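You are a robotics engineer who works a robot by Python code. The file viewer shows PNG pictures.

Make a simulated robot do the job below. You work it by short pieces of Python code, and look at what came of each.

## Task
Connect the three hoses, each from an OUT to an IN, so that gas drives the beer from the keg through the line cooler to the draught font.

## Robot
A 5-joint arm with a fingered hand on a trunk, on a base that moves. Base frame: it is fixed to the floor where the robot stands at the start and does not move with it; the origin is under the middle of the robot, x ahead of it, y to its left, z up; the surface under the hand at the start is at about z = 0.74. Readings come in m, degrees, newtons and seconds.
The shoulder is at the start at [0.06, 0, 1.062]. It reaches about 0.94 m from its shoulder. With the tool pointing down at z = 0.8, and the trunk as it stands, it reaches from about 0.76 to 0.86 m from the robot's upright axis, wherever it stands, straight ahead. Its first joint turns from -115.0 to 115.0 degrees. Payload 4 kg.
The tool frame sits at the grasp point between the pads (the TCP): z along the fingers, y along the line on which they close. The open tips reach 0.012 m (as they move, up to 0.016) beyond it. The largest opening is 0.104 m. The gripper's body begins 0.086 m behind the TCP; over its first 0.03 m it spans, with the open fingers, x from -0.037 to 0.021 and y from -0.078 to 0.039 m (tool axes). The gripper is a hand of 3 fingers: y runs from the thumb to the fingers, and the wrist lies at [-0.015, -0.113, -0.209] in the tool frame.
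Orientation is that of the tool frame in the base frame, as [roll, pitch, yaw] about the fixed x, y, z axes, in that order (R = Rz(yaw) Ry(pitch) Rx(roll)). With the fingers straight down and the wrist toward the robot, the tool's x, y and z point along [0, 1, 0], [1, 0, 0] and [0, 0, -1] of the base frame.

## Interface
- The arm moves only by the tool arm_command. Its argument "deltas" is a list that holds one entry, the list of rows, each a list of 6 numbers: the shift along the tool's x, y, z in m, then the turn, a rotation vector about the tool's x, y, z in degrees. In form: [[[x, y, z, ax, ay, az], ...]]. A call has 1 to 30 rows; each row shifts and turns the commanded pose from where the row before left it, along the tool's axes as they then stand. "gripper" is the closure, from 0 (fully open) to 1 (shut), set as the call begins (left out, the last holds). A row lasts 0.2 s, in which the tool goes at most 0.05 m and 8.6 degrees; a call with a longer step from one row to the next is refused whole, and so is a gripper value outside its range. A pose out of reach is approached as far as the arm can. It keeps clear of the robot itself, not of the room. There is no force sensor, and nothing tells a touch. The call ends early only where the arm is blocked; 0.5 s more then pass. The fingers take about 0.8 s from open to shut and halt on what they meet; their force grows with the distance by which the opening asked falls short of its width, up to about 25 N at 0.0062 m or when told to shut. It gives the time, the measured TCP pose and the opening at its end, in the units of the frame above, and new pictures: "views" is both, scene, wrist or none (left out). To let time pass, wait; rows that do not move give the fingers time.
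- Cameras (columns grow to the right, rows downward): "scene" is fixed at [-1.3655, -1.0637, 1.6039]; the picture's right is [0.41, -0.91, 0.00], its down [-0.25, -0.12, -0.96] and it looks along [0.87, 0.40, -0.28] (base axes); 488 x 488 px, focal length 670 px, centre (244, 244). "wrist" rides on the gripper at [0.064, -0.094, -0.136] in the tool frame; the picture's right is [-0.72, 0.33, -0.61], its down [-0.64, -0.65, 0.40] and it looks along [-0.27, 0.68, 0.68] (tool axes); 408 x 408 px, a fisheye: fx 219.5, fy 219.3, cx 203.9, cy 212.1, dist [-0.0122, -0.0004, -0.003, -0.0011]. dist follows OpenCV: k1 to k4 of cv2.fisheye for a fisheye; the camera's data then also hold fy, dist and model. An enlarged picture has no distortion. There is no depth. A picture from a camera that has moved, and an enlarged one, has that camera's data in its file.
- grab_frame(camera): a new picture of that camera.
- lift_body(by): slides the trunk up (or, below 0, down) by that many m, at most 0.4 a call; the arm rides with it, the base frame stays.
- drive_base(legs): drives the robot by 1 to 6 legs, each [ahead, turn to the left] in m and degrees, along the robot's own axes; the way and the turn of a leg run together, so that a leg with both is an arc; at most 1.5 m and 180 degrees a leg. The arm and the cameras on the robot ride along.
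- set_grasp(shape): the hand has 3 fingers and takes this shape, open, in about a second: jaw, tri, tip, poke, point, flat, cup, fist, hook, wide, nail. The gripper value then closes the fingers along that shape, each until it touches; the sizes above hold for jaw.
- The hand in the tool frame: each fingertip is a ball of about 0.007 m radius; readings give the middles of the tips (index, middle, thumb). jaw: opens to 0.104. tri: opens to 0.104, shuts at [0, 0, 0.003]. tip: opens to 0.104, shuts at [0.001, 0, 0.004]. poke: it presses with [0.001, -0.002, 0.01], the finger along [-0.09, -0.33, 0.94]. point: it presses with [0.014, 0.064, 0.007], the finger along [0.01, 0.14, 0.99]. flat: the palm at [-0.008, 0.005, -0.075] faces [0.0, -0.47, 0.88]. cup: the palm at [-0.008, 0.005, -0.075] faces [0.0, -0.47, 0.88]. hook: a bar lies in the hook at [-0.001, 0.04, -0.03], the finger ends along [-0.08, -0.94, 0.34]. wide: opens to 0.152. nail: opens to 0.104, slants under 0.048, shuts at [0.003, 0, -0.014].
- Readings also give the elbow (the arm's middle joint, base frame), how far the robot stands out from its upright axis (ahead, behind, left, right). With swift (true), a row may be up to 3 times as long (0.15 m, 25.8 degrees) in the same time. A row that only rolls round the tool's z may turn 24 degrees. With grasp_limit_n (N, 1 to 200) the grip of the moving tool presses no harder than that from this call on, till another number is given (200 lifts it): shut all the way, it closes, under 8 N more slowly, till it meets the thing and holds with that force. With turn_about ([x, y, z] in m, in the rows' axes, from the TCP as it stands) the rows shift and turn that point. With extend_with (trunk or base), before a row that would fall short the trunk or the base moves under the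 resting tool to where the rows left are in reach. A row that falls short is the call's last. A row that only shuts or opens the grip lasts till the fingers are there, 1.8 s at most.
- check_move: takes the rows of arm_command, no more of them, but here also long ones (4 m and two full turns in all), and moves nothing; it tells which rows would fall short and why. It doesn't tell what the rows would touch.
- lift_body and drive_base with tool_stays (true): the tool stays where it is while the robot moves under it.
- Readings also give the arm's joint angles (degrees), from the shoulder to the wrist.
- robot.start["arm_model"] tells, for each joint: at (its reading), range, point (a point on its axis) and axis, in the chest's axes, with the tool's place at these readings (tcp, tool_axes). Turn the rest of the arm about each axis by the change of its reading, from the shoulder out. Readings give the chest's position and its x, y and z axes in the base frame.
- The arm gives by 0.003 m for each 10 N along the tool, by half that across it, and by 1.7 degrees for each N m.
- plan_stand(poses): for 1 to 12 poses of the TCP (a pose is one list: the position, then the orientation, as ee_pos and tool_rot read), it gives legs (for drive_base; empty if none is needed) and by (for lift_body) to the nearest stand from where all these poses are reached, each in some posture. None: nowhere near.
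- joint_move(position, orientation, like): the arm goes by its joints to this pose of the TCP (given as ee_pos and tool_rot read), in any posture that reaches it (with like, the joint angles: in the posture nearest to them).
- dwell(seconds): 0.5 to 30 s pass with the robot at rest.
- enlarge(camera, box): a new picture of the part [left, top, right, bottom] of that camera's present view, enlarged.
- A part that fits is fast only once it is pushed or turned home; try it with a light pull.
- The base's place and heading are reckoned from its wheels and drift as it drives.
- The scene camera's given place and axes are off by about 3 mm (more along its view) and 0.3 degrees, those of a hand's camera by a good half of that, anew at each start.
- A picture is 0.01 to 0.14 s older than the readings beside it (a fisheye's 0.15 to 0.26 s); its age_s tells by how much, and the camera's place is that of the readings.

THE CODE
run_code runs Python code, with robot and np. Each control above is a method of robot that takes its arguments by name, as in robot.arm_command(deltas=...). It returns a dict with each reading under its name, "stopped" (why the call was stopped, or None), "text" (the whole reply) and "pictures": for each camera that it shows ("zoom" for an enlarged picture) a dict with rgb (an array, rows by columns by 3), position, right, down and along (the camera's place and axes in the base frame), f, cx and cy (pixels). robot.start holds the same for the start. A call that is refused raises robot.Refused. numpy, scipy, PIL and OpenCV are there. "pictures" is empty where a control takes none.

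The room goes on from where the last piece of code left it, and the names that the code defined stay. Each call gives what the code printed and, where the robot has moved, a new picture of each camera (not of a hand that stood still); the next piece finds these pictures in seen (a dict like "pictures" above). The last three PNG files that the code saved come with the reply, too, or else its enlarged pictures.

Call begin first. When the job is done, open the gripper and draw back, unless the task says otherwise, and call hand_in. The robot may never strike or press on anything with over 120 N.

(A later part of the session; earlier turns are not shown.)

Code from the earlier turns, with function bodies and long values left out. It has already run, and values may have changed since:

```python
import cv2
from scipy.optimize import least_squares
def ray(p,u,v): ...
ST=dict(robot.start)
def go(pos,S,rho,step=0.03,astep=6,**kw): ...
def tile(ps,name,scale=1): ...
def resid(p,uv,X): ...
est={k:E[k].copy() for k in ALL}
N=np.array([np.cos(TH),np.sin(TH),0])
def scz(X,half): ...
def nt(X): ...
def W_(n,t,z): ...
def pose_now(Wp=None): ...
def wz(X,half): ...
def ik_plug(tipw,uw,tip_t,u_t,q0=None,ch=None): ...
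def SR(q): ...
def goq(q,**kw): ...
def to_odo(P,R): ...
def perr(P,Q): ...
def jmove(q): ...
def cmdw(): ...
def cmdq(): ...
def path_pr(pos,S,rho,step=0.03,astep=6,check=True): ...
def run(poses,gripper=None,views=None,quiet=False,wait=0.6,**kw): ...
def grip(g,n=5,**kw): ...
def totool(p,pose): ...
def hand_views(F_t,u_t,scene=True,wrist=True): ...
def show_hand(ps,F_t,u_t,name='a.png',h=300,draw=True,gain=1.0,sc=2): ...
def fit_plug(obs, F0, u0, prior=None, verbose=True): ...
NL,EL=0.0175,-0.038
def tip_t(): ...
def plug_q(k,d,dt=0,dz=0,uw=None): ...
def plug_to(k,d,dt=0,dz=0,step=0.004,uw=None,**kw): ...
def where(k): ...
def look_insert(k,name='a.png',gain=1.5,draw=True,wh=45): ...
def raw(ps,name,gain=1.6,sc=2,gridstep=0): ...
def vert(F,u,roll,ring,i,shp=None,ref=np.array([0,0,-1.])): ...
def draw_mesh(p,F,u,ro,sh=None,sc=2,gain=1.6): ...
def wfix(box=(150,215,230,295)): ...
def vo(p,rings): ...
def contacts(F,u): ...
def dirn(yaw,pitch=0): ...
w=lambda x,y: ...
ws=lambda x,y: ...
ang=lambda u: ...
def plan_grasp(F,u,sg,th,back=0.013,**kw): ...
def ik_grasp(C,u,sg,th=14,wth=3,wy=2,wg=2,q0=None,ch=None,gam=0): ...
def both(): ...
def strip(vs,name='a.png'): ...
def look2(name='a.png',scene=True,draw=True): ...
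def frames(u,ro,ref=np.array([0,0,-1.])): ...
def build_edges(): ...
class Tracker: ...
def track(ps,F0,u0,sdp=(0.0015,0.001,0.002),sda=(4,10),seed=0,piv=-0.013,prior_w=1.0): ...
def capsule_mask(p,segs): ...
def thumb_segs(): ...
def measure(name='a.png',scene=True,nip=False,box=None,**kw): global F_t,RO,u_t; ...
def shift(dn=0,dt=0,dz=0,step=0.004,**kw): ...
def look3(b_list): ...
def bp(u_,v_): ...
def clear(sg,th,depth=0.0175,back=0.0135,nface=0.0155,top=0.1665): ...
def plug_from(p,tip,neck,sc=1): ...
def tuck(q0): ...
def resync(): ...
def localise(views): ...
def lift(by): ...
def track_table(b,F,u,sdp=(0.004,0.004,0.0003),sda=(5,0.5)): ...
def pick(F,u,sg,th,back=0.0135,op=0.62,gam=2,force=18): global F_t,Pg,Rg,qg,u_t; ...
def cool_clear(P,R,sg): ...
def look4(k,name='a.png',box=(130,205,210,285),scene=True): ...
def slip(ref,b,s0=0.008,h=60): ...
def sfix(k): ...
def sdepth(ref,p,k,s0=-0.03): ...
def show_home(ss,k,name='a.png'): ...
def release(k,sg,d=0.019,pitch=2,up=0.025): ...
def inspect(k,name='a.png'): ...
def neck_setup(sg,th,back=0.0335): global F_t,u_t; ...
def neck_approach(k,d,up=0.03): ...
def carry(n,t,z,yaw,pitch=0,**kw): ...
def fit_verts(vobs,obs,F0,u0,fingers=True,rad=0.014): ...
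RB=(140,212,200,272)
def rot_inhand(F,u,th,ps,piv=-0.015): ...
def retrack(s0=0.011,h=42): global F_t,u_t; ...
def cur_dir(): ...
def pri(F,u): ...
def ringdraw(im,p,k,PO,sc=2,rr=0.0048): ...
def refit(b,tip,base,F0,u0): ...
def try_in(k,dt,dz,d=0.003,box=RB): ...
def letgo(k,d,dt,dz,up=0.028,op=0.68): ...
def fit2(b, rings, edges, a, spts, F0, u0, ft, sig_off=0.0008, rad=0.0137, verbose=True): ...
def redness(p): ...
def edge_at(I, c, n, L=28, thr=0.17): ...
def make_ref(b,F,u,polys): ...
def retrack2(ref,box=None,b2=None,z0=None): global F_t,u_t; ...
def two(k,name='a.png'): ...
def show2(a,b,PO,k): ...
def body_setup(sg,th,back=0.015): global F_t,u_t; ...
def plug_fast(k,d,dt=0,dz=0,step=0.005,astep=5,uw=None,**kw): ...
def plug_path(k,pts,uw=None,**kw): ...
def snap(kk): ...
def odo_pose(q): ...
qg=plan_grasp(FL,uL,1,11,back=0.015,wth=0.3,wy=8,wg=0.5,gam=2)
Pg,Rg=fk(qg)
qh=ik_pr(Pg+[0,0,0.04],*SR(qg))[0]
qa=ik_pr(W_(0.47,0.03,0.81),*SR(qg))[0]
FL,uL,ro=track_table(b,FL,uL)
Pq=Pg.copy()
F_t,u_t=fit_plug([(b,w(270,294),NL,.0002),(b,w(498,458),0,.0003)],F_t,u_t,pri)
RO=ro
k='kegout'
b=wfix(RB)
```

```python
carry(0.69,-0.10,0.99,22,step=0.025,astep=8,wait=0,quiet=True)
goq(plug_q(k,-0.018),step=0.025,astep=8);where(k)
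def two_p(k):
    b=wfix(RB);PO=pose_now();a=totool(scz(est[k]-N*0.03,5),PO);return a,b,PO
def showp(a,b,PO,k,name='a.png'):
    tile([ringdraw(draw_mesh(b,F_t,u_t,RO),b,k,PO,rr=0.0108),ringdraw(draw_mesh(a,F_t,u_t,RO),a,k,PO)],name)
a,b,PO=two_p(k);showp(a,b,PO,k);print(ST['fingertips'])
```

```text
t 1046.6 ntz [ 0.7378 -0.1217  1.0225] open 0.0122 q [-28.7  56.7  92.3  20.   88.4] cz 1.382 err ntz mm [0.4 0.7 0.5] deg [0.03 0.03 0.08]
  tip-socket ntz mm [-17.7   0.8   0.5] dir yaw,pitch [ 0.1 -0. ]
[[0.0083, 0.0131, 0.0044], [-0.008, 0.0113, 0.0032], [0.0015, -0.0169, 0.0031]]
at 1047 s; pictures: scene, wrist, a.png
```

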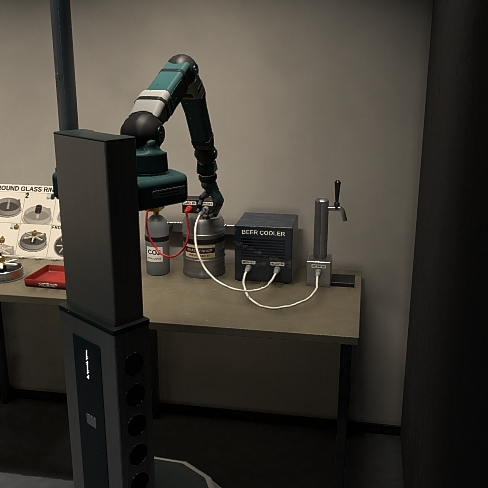

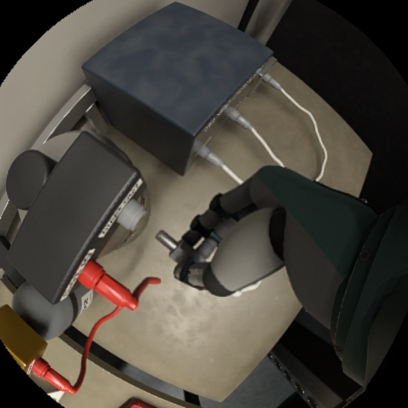

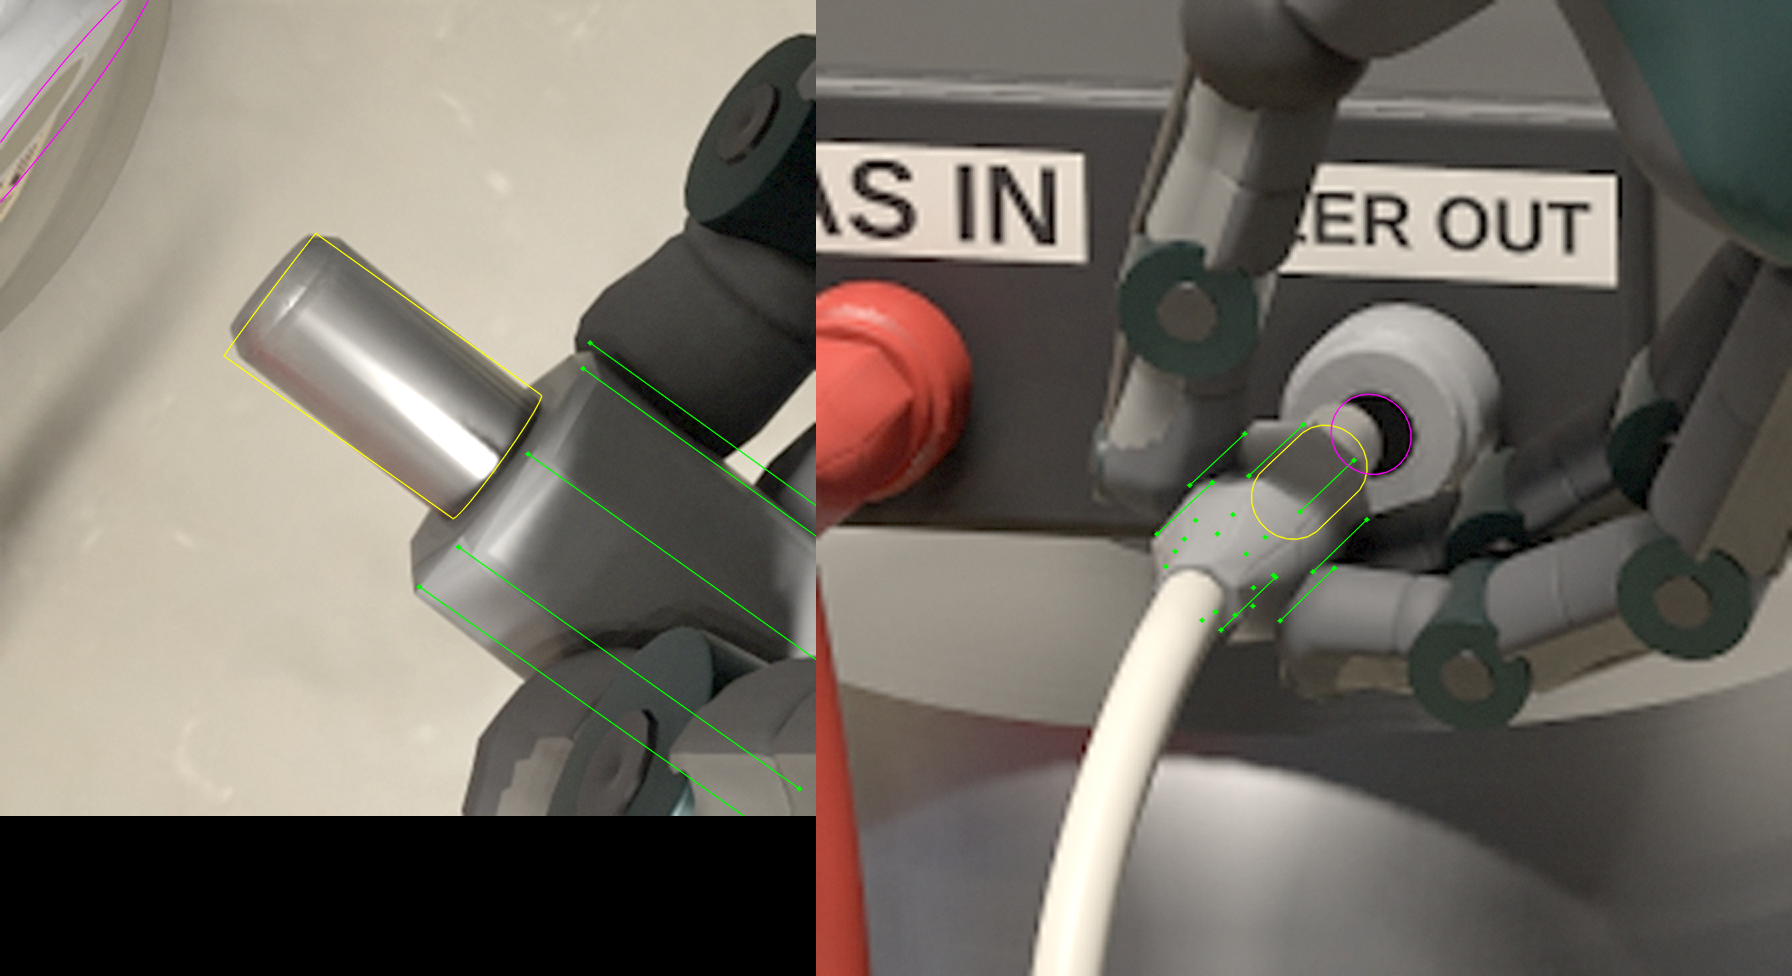

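```python
def fit3(b,tipw,basew,a,tips,necks,F0,u0,ft,so=0.0009):
    e1=np.cross(u0,[0.1,0.2,1]);e1/=np.linalg.norm(e1);e2=np.cross(u0,e1)
    def up(x):
        u=u0+x[3]*e1+x[4]*e2;return F0+x[:3],u/np.linalg.norm(u)
    def f(x):
        F,u=up(x);o=x[5:8]
        r=list(resid(b,w(*tipw),F+NL*u)/0.00015)+list(resid(b,w(*basew),F)/0.00015)+list(resid(a,w(*tips),F+NL*u+o)/0.0004)+list(resid(a,w(*necks),F+EL*u+o)/0.0005)
        d=[np.linalg.norm(np.cross(t-F,u)) for t in ft]
        return np.array(r+[((d[0]+d[1])/2-d[2])/0.0015]+list(x[:3]/0.005)+list(x[3:5]/0.3)+list(o/so))
    s=least_squares(f,np.zeros(8),x_scale=[.001]*3+[.05]*2+[.001]*3);F,u=up(s.x);P,R=PO
    print('cost',round(s.cost,1),'F',F,'th,psi',np.round(np.degrees([np.arcsin(u[2]),np.arcsin(u[1])]),1),'off ntz',np.round(nt(R@s.x[5:8])*1000,1),'tip ntz',np.round(nt(P+R@(F+NL*u)-est[k])*1000,1),'dir',np.round(np.degrees(nt(R@u))[1:],1));return F,u
ft=np.array(ST['fingertips'])
F_t,u_t=fit3(b,(268,284),(495,455),a,(1342-816,443),(1196-816,598),F_t,u_t,ft);contacts(F_t,u_t)
plug_fast(k,-0.004,step=0.005)
a,b,PO=two_p(k);showp(a,b,PO,k);print(ST['fingertips'])
```

```text
cost 3.0 F [ 0.0161 -0.0021  0.0067] th,psi [5.1 2.6] off ntz [ 0.  -0.3 -0.2] tip ntz [-17.4   0.    3.2] dir [-2.5  5.4]
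index s -7.3 radial 15.7 [-0.5 15.6 -1.6]
middle s -23.7 radial 14.6 [-0.5 14.5 -1.4]
thumb s -15.5 radial 14.3 [  0.8 -14.1  -2.2]
t 1050.1 ntz [ 0.7514 -0.1225  1.0232] open 0.0119 q [-28.7  60.2  83.1  31.   86. ] cz 1.382 err ntz mm [-0.2  0.9  0.5] deg [ 0.01 -0.05 -0.16]
  tip-socket ntz mm [-4.1  0.8  0.5] dir yaw,pitch [-0.2  0.1]
[[0.009, 0.0104, 0.0028], [-0.008, 0.0113, 0.0032], [-0.0001, -0.0172, 0.0028]]
at 1050 s; pictures: scene, wrist, a.png
```

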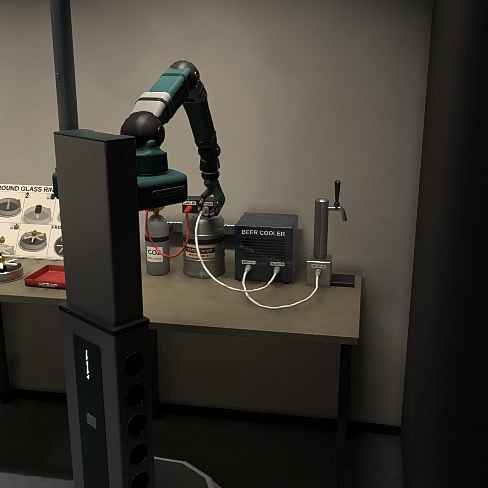

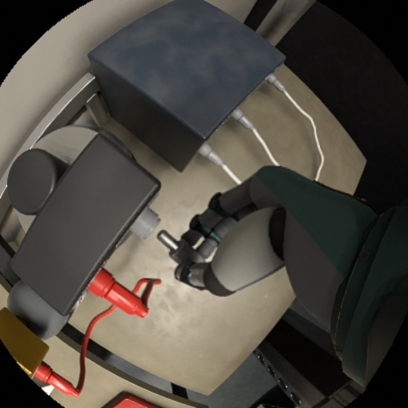

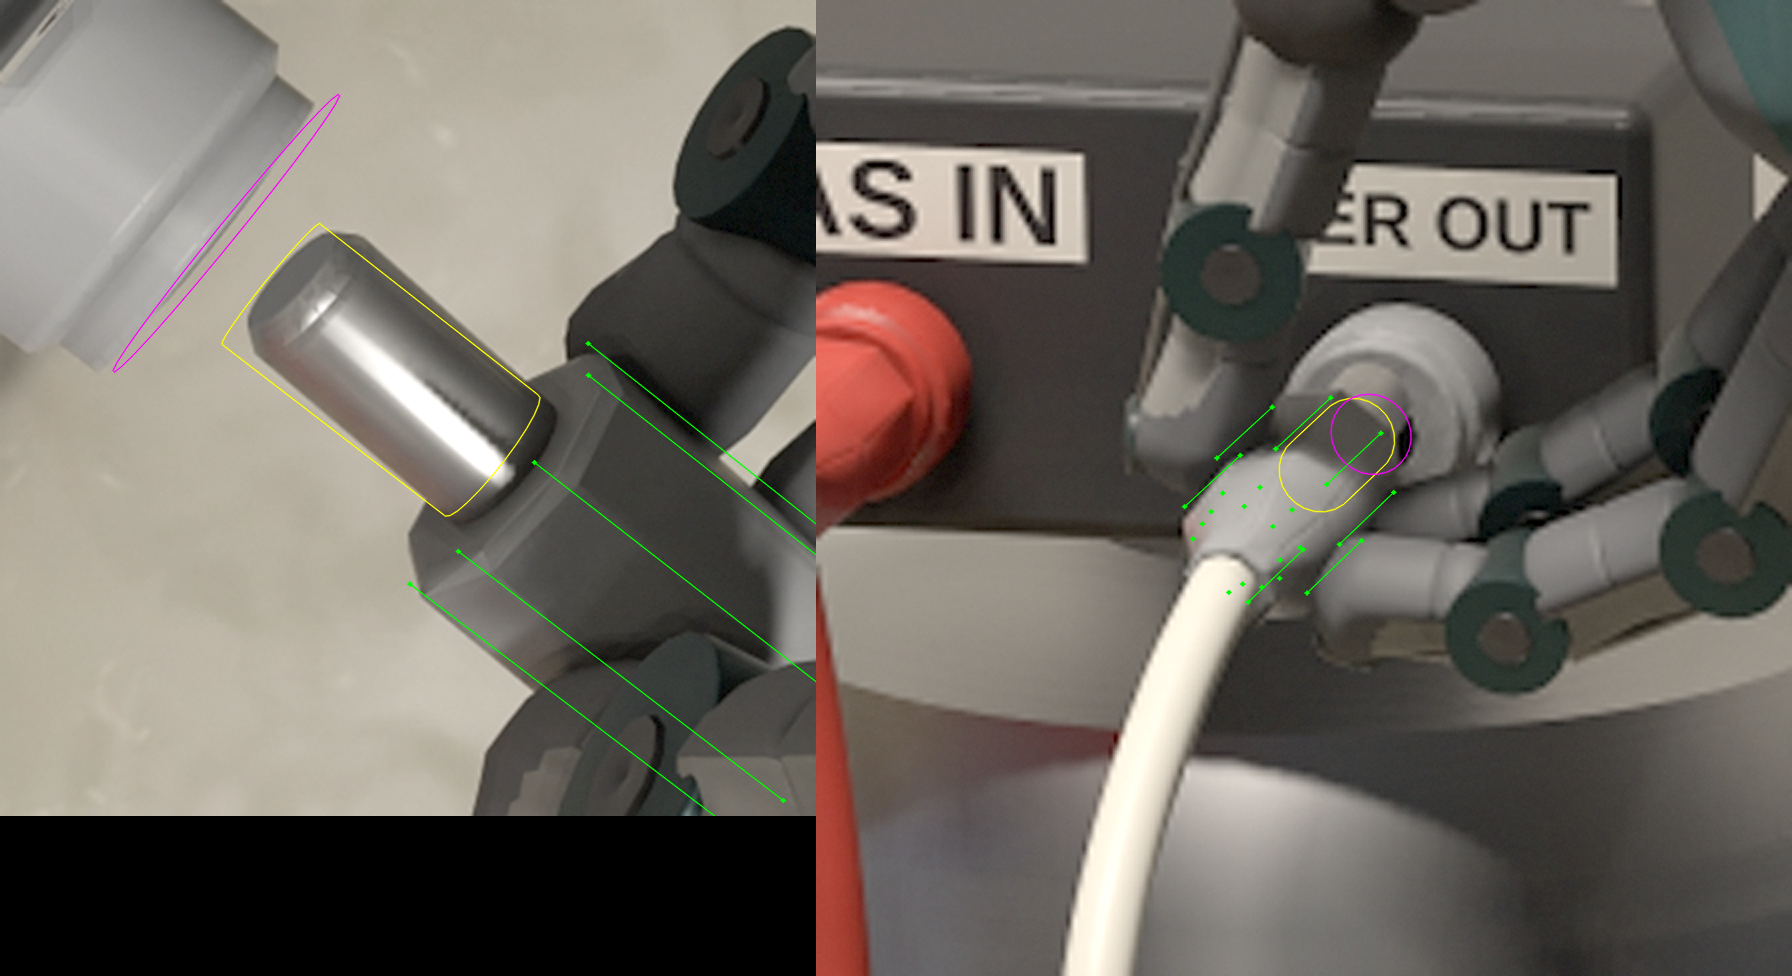

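```python
gry=lambda p:cv2.cvtColor(p['rgb'],cv2.COLOR_RGB2GRAY).astype(np.float32)
A0=gry(a)
def tm(B,c,h,r=55):
    x,y=c;t=A0[y-h:y+h,x-h:x+h];x0,y0=max(0,x-h-r),max(0,y-h-r)
    m=cv2.matchTemplate(B[y0:y+h+r,x0:x+h+r],t,cv2.TM_CCOEFF_NORMED);j,i=np.unravel_index(np.argmax(m),m.shape)
    sub=lambda v:0.5*(v[0]-v[2])/(v[0]-2*v[1]+v[2]) if len(v)==3 else 0
    return np.array([x0+i+sub(m[j,max(i-1,0):i+2])-(x-h),y0+j+sub(m[max(j-1,0):j+2,i])-(y-h)]),float(m.max())
def fedge(B,dx,y0,r=9):
    x=int(round(250+dx));col=cv2.GaussianBlur(B[:,x-6:x+7].mean(1)[:,None],(1,0),1.0,sigmaY=1.0)[:,0];g=col[:-2]-col[2:]
    y0=int(y0);j=y0-r+int(np.argmax(g[y0-r:y0+r]));v=g[j-1:j+2];return j+1+np.clip(0.5*(v[0]-v[2])/(v[0]-2*v[1]+v[2]-1e-6),-1,1)
yf0=fedge(A0,0,198);LOG=[]
def meas(dn):
    p=scz(est[k]-N*0.03,5);B=gry(p)
    h1,s1=tm(B,(344,318),32);h2,s2=tm(B,(208,136),34);nk,s3=tm(B,(206,285),22);h=(h1+h2)/2
    cr=nk-h;fy=fedge(B,h[0]-0.4*cr[0],yf0+h[1]-0.4*cr[1])-yf0
    tp=np.array([(1375-816)/2+h[0]-1.1*cr[0],399/2+fy+(fy-nk[1])*0.49])
    pit=np.radians(8)+(nk[1]-fy)/4.2/37.3;d=-0.0053+dn-0.032*(np.cos(np.radians(8))-np.cos(pit))
    o,dd=ray(p,*tp);X=o+dd*((est[k]+N*d-o)@N)/(dd@N);e=nt(X-est[k]);LOG.append((p,tp))
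    print('meas',np.round(h,1),np.round(nk,1),round(fy,1),np.round([s1,s2,s3],2),'pitch',round(np.degrees(pit),1),'tip mm',np.round(e*1000,1));return e,tp-h,pit
e0,c0,p0=meas(0)
e0=np.array([e0[0],np.clip(e0[1],-0.006,0.0),np.clip(e0[2],0.005,0.012)])
dn1=-0.003-e0[0]
shift(dn1,-e0[1]+0.0007,-e0[2]-0.0015,step=0.006,wait=0.5,quiet=True)
e1,c1_,p1=meas(dn1);t1=ST['t']
rate=np.clip((c1_-c0)/4.2/1.2*[-1,-1],[-1,0],[0.3,1.5])/1000;print('rate',rate)
dt_=np.clip(-e1[1]-0.7*rate[0],-0.003,0.003);dz_=np.clip(-e1[2]-0.7*rate[1]-0.0003,-0.004,0.003)
P,R=cmdw();o=nt(P+R@tip_t()-est[k]);uw=R@u_t
plug_path(k,[(o[0]+0.001,o[1]+dt_,o[2]+dz_),(o[0]+0.004,o[1]+dt_,o[2]+dz_),(o[0]+0.007,o[1]+dt_,o[2]+dz_+0.0006)],uw=uw,wait=0.5)
e2,c2_,p2=meas(dn1+0.007)
b=wfix(RB);raw([b,LOG[-1][0]],'a.png',sc=2)
ims=[]
for p,tp in LOG:
    im=p['rgb'].copy();cv2.circle(im,(int(tp[0]),int(tp[1])),19,(0,255,0),1);ims.append(im[100:360,150:400])
tile(ims,'b.png',2);print(ST['fingertips'])
```

```text
meas [0. 0.] [0. 0.] 0.1 [1. 1. 1.] pitch 8.0 tip mm [-5.3 -1.7  5.4]
meas [-4.6 34.4] [-9.3 35.2] 32.5 [0.79 0.85 0.98] pitch 9.0 tip mm [-3.1 -1.2 -2.6]
rate [-0.001   0.0007]
t 1053.2 ntz [ 0.761  -0.1184  1.0161] open 0.0125 q [-29.2  62.2  80.   32.   86.5] cz 1.382 err ntz mm [ 0.1  1.  -2.3] deg [-0.02 -0.1  -0.18]
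  tip-socket ntz mm [ 5.4  5.2 -6.7] dir yaw,pitch [-0.2  0.1]
meas [-7.6 19.8] [-13.9  23.7] 17.2 [0.84 0.97 0.97] pitch 10.4 tip mm [ 3.8  0.8 -0.1]
[[0.0089, 0.011, 0.0035], [-0.0085, 0.0115, 0.0036], [0.0007, -0.0174, 0.0031]]
at 1053 s; pictures: scene, wrist, a.png, b.png
```

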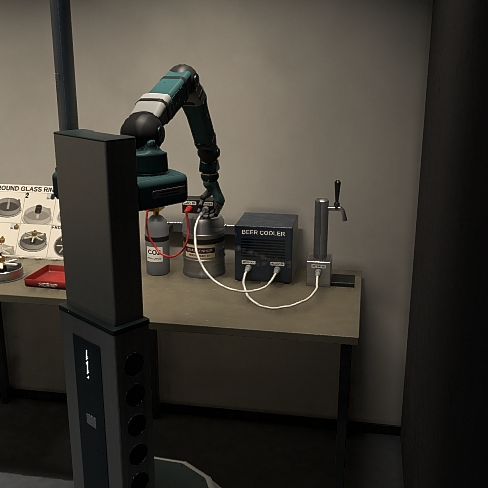

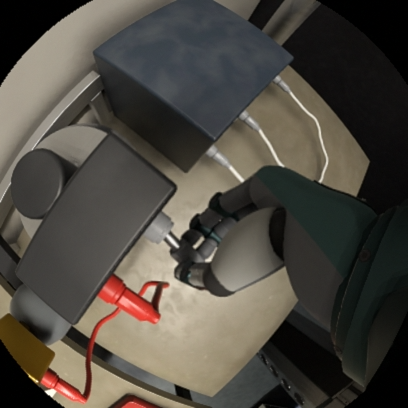

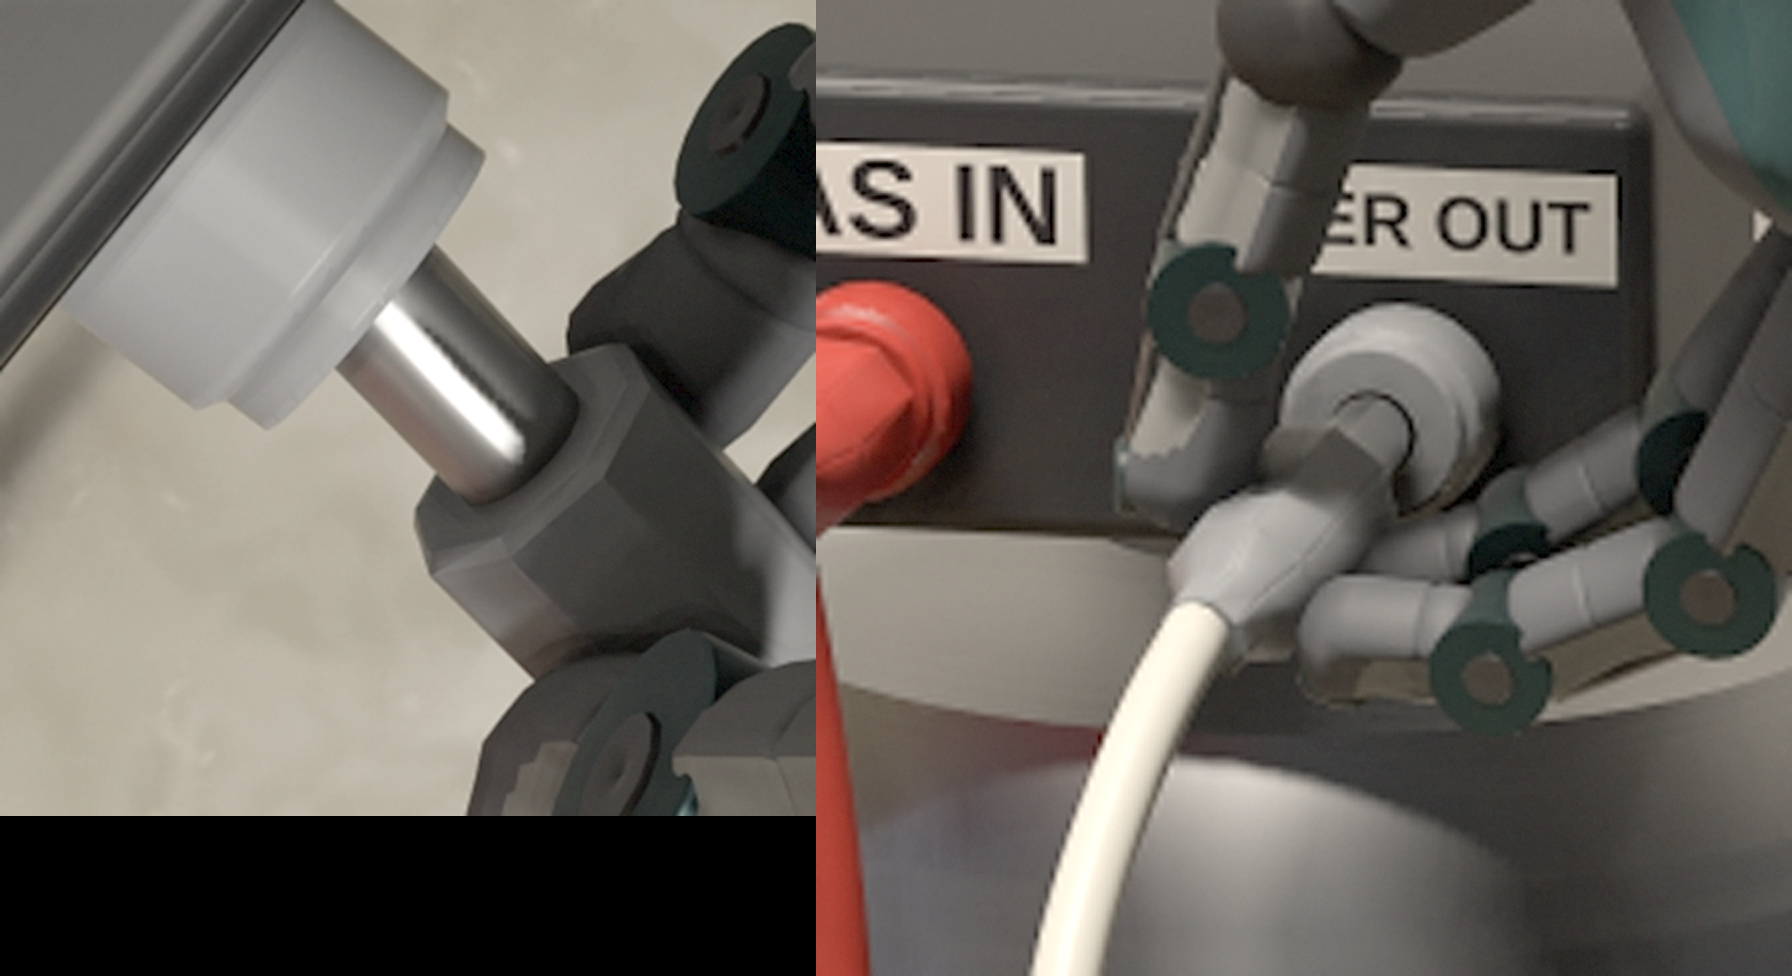

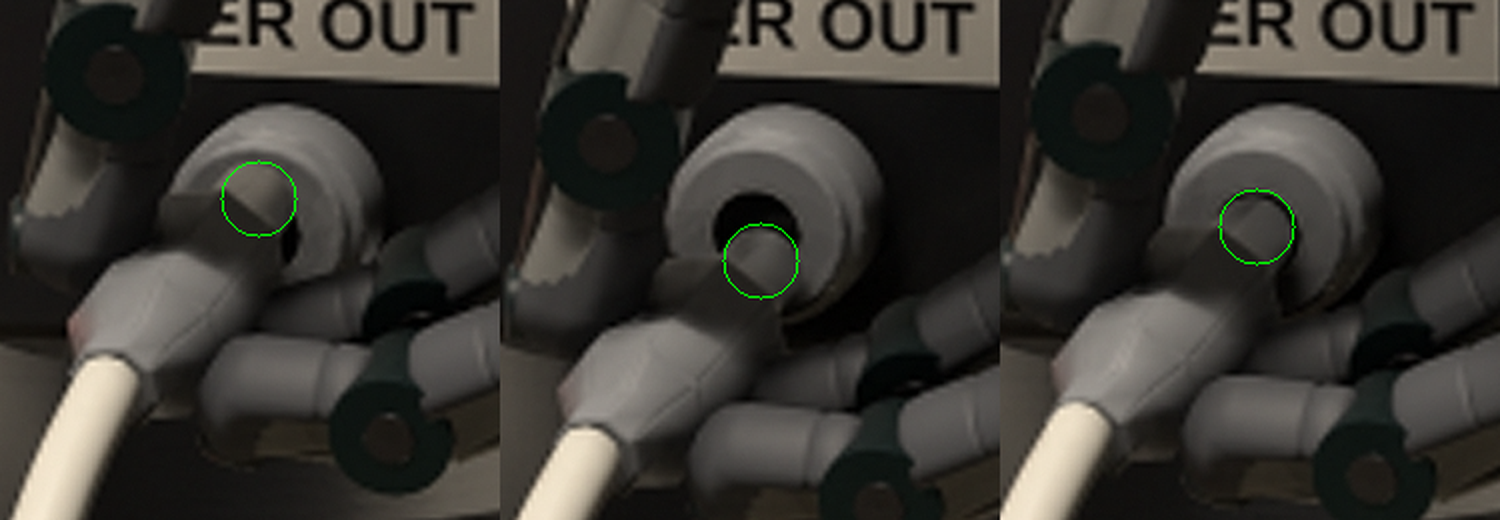

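```python
P,R=cmdw();o=nt(P+R@tip_t()-est[k]);print(o)
tg=np.array([0.0095,0.0005,0.0003])
plug_path(k,[tuple(o+(tg-o)*s) for s in (0.2,0.4,0.6,0.8,1.0)])
a,b,PO=two_p(k);showp(a,b,PO,k);print(ST['fingertips'])
```

```text
[ 0.0053  0.0043 -0.0045]
t 1057.8 ntz [ 0.7639 -0.1225  1.0207] open 0.012 q [-28.7  62.2  79.1  33.3  85.8] cz 1.3824 err ntz mm [-1.4 -0.1 -2.3] deg [-0.02  0.19  0.04]
  tip-socket ntz mm [ 8.1  0.5 -2.1] dir yaw,pitch [ 0.  -0.2]
[[0.0094, 0.0108, 0.002], [-0.0102, 0.0117, 0.0035], [-0.0021, -0.0156, 0.0031]]
at 1058 s; pictures: scene, wrist, a.png
```

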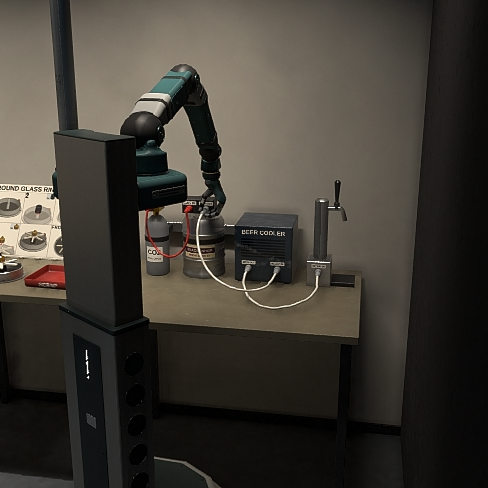

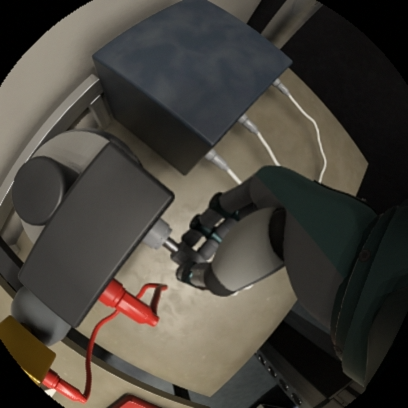

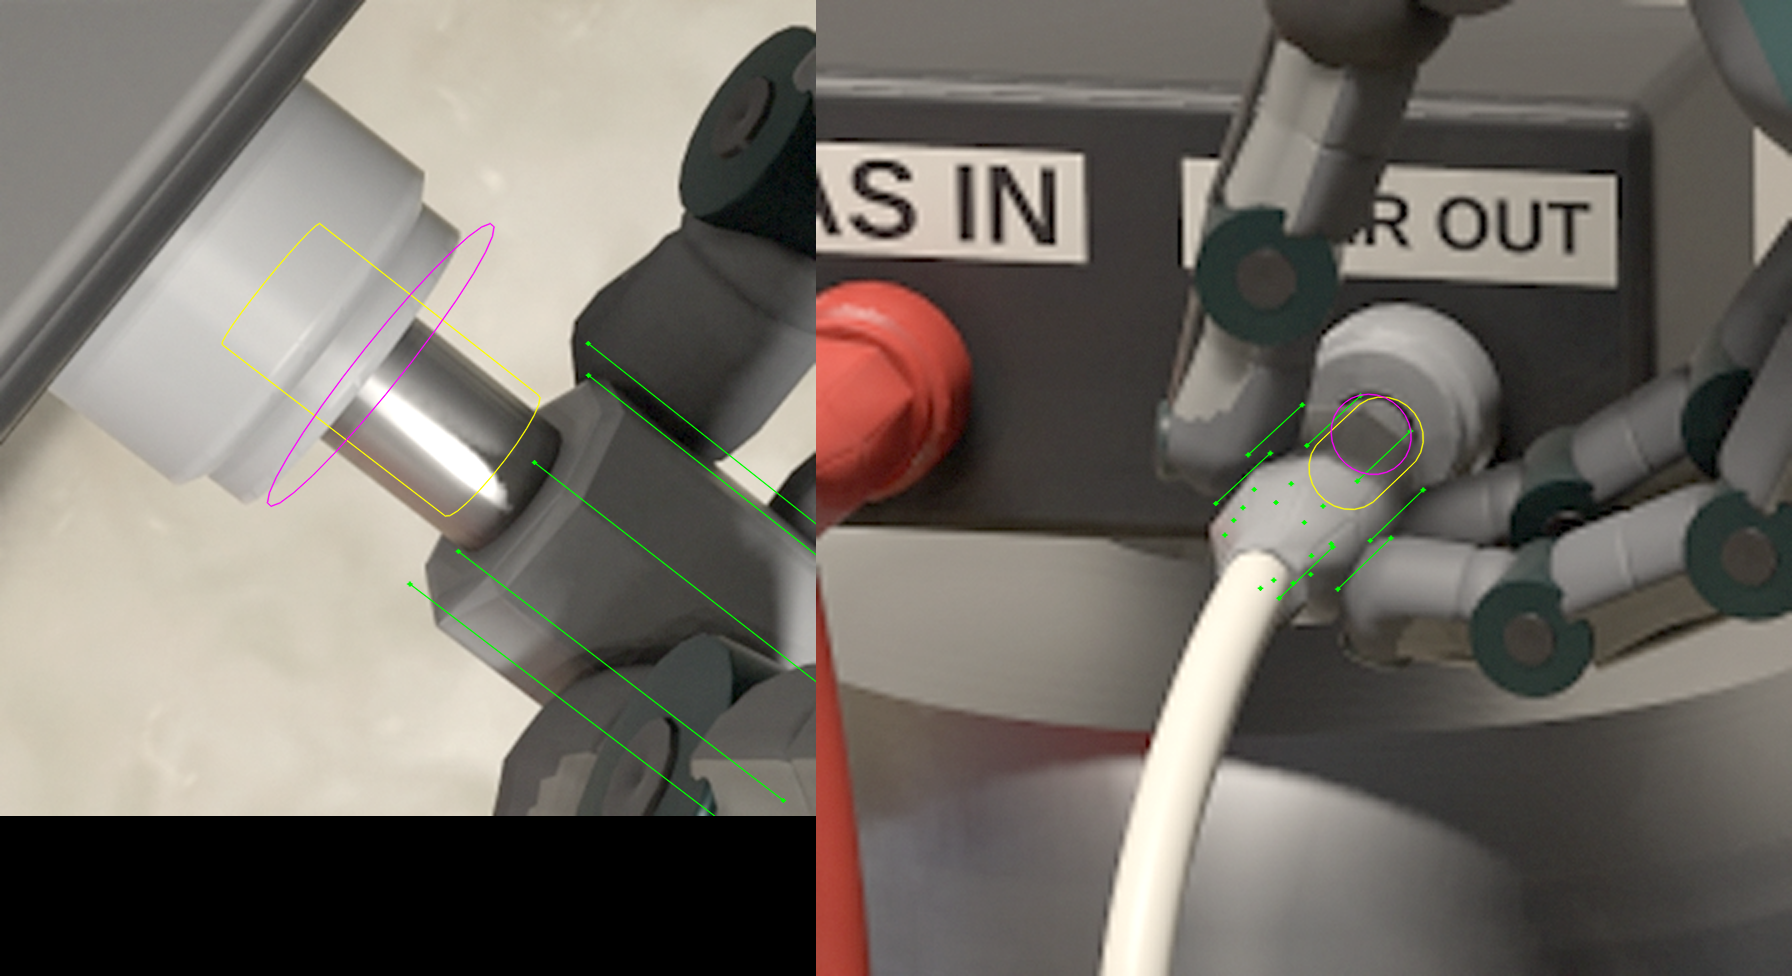

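```python
plug_path(k,[(0.010,0.0002,0.002),(0.011,0,0.0036),(0.013,0,0.0038),(0.015,0,0.0038)])
a,b,PO=two_p(k);showp(a,b,PO,k);print(ST['fingertips'])
```

```text
t 1059.7 ntz [ 0.77   -0.1245  1.0252] open 0.0123 q [-28.8  62.4  77.7  34.5  86. ] cz 1.3824 err ntz mm [-0.9  0.1 -1.5] deg [ 0.08  0.19 -0.1 ]
  tip-socket ntz mm [14.1  0.   2.2] dir yaw,pitch [-0.1 -0.2]
[[0.0084, 0.0114, 0.003], [-0.0102, 0.0117, 0.0035], [-0.0005, -0.0151, 0.003]]
at 1060 s; pictures: scene, wrist, a.png
```

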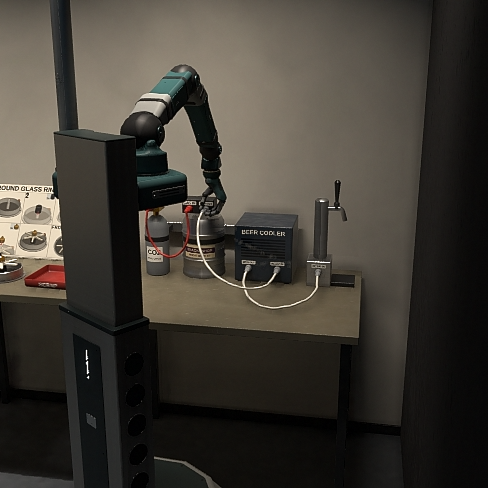

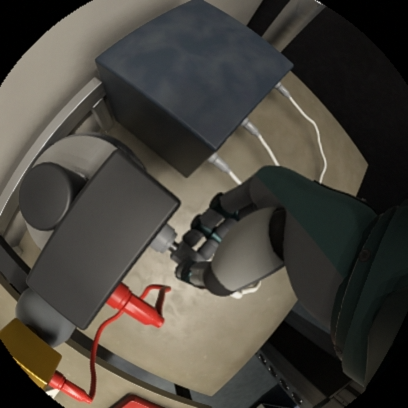

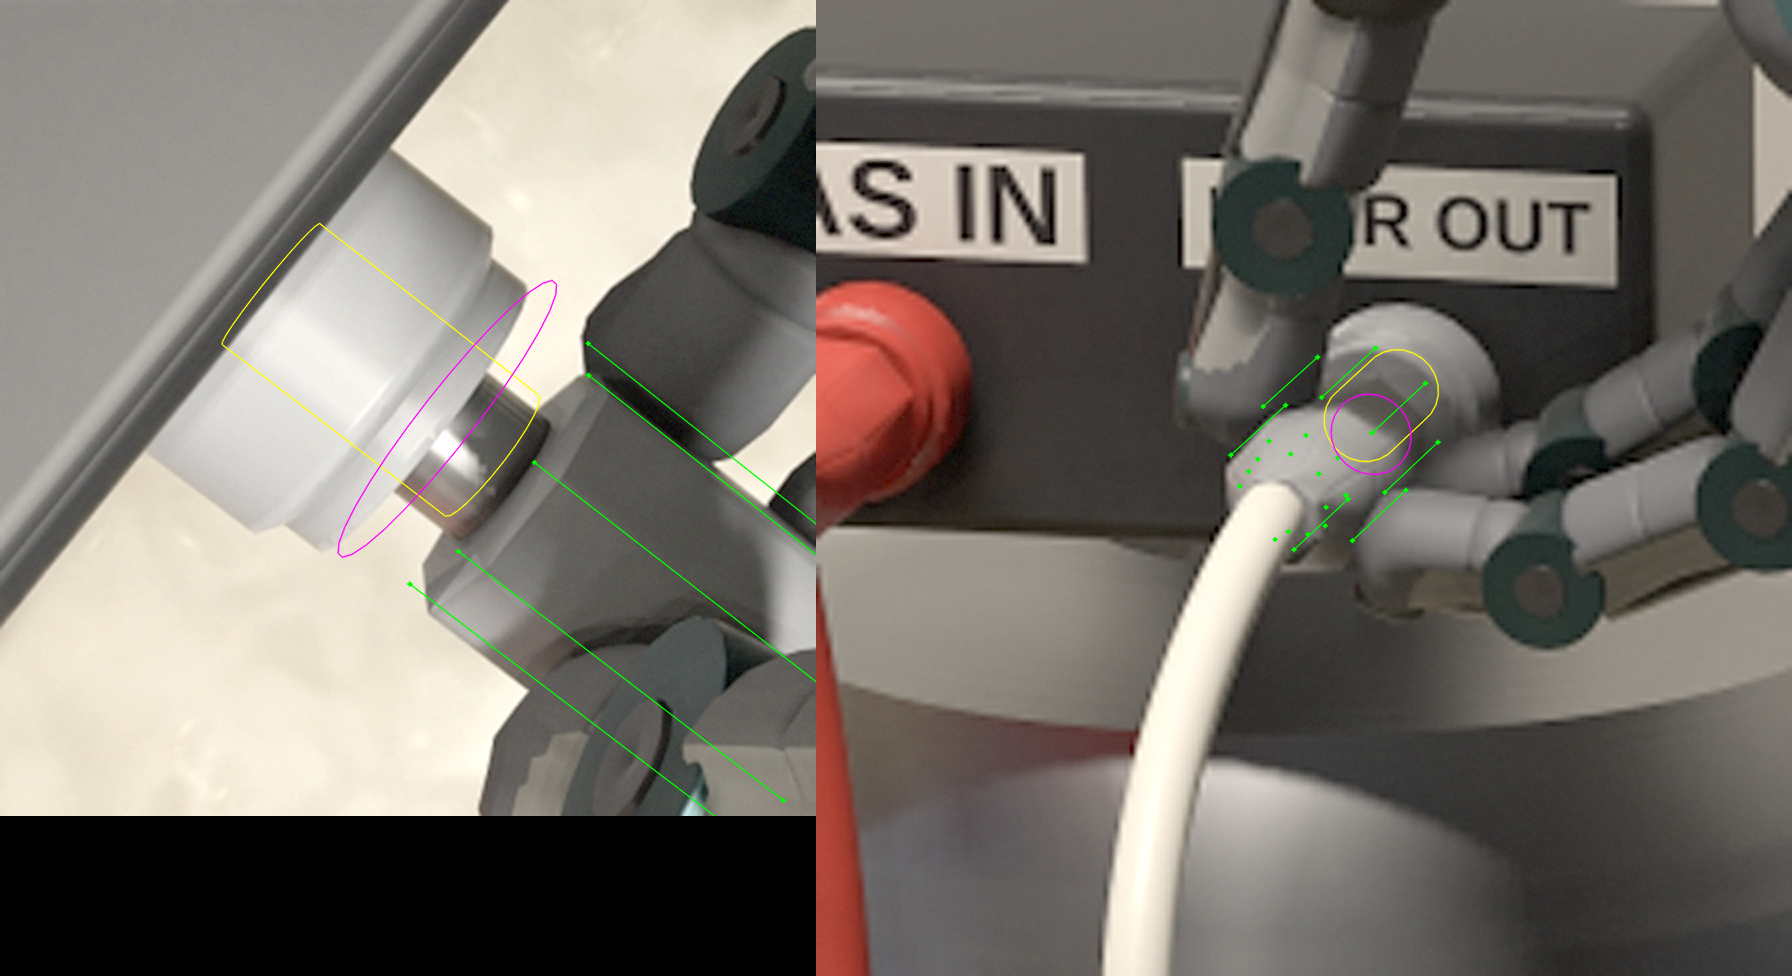

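```python
plug_path(k,[(0.016,-0.0005,0.003),(0.018,-0.0005,0.003),(0.020,-0.0005,0.003),(0.022,-0.0005,0.003),(0.024,-0.0005,0.003)])
a,b,PO=two_p(k);showp(a,b,PO,k);print(ST['fingertips'])
```

```text
t 1061.6 ntz [ 0.7745 -0.1248  1.024 ] open 0.0128 q [-28.7  63.5  75.4  35.9  85.9] cz 1.3823 err ntz mm [-5.5 -0.3 -1.8] deg [ 0.    0.39 -0.08]
  tip-socket ntz mm [18.4 -0.9  0.9] dir yaw,pitch [-0.1 -0.4]
[[0.0083, 0.0112, 0.0037], [-0.0103, 0.0114, 0.0041], [-0.0033, -0.0159, 0.003]]
at 1062 s; pictures: scene, wrist, a.png
```

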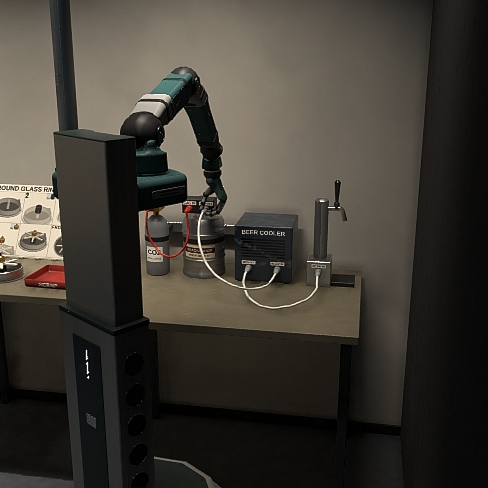

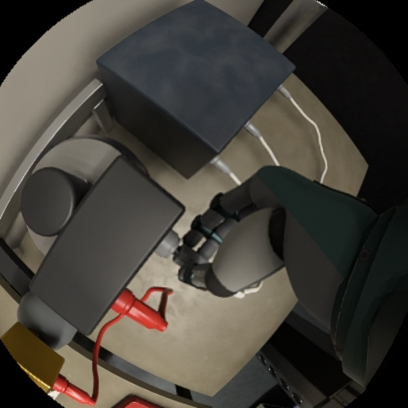

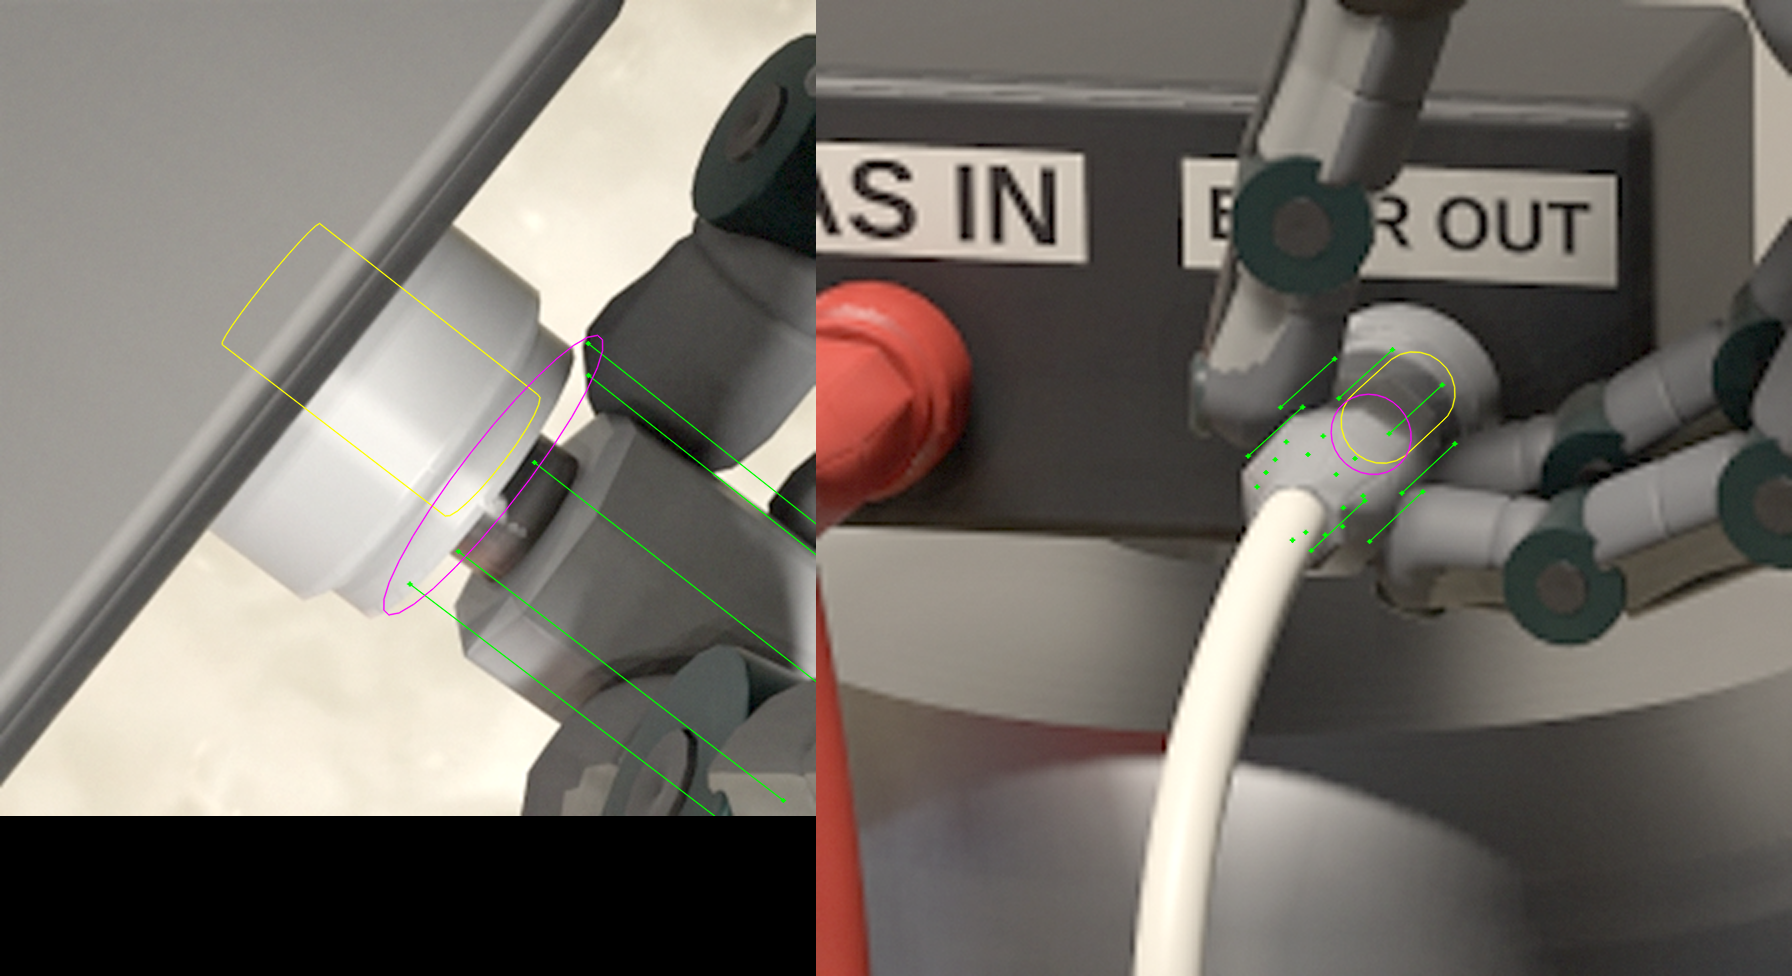

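```python
plug_path(k,[(0.021,0,0.0025),(0.018,0,0.002)],wait=0,quiet=True)
grip(0.66,n=4)
P,R=cmdw();q=cmdq()
go(P-N*0.006,*SR(q),step=0.003,wait=0,quiet=True)
body_setup(1,12,back=0.0175)
plug_fast(k,0.012,dt=0.0003,dz=0.001,step=0.003,astep=3)
a,b,PO=two_p(k);showp(a,b,PO,k);print(ST['fingertips'])
```

```text
tip-socket ntz mm [17.4 -0.2  0.3] dir yaw,pitch [-0.1 -0. ]
open 0.0351 [[0.0085, 0.0249, 0.0033], [-0.0093, 0.0257, 0.0042], [0.0, -0.0259, 0.0028]] 
t 1067.0 ntz [ 0.7659 -0.123   1.0227] open 0.0351 q [-29.1  60.1  84.2  26.1  92.4] cz 1.3805 err ntz mm [ 0.5 -0.5 -0.7] deg [ 0.03 -0.04 -0.03]
  tip-socket ntz mm [12.5 -0.2  0.4] dir yaw,pitch [-0.  0.]
[[0.0085, 0.0249, 0.0033], [-0.0093, 0.0257, 0.0042], [0.0, -0.0259, 0.0028]]
at 1067 s; pictures: scene, wrist, a.png
```

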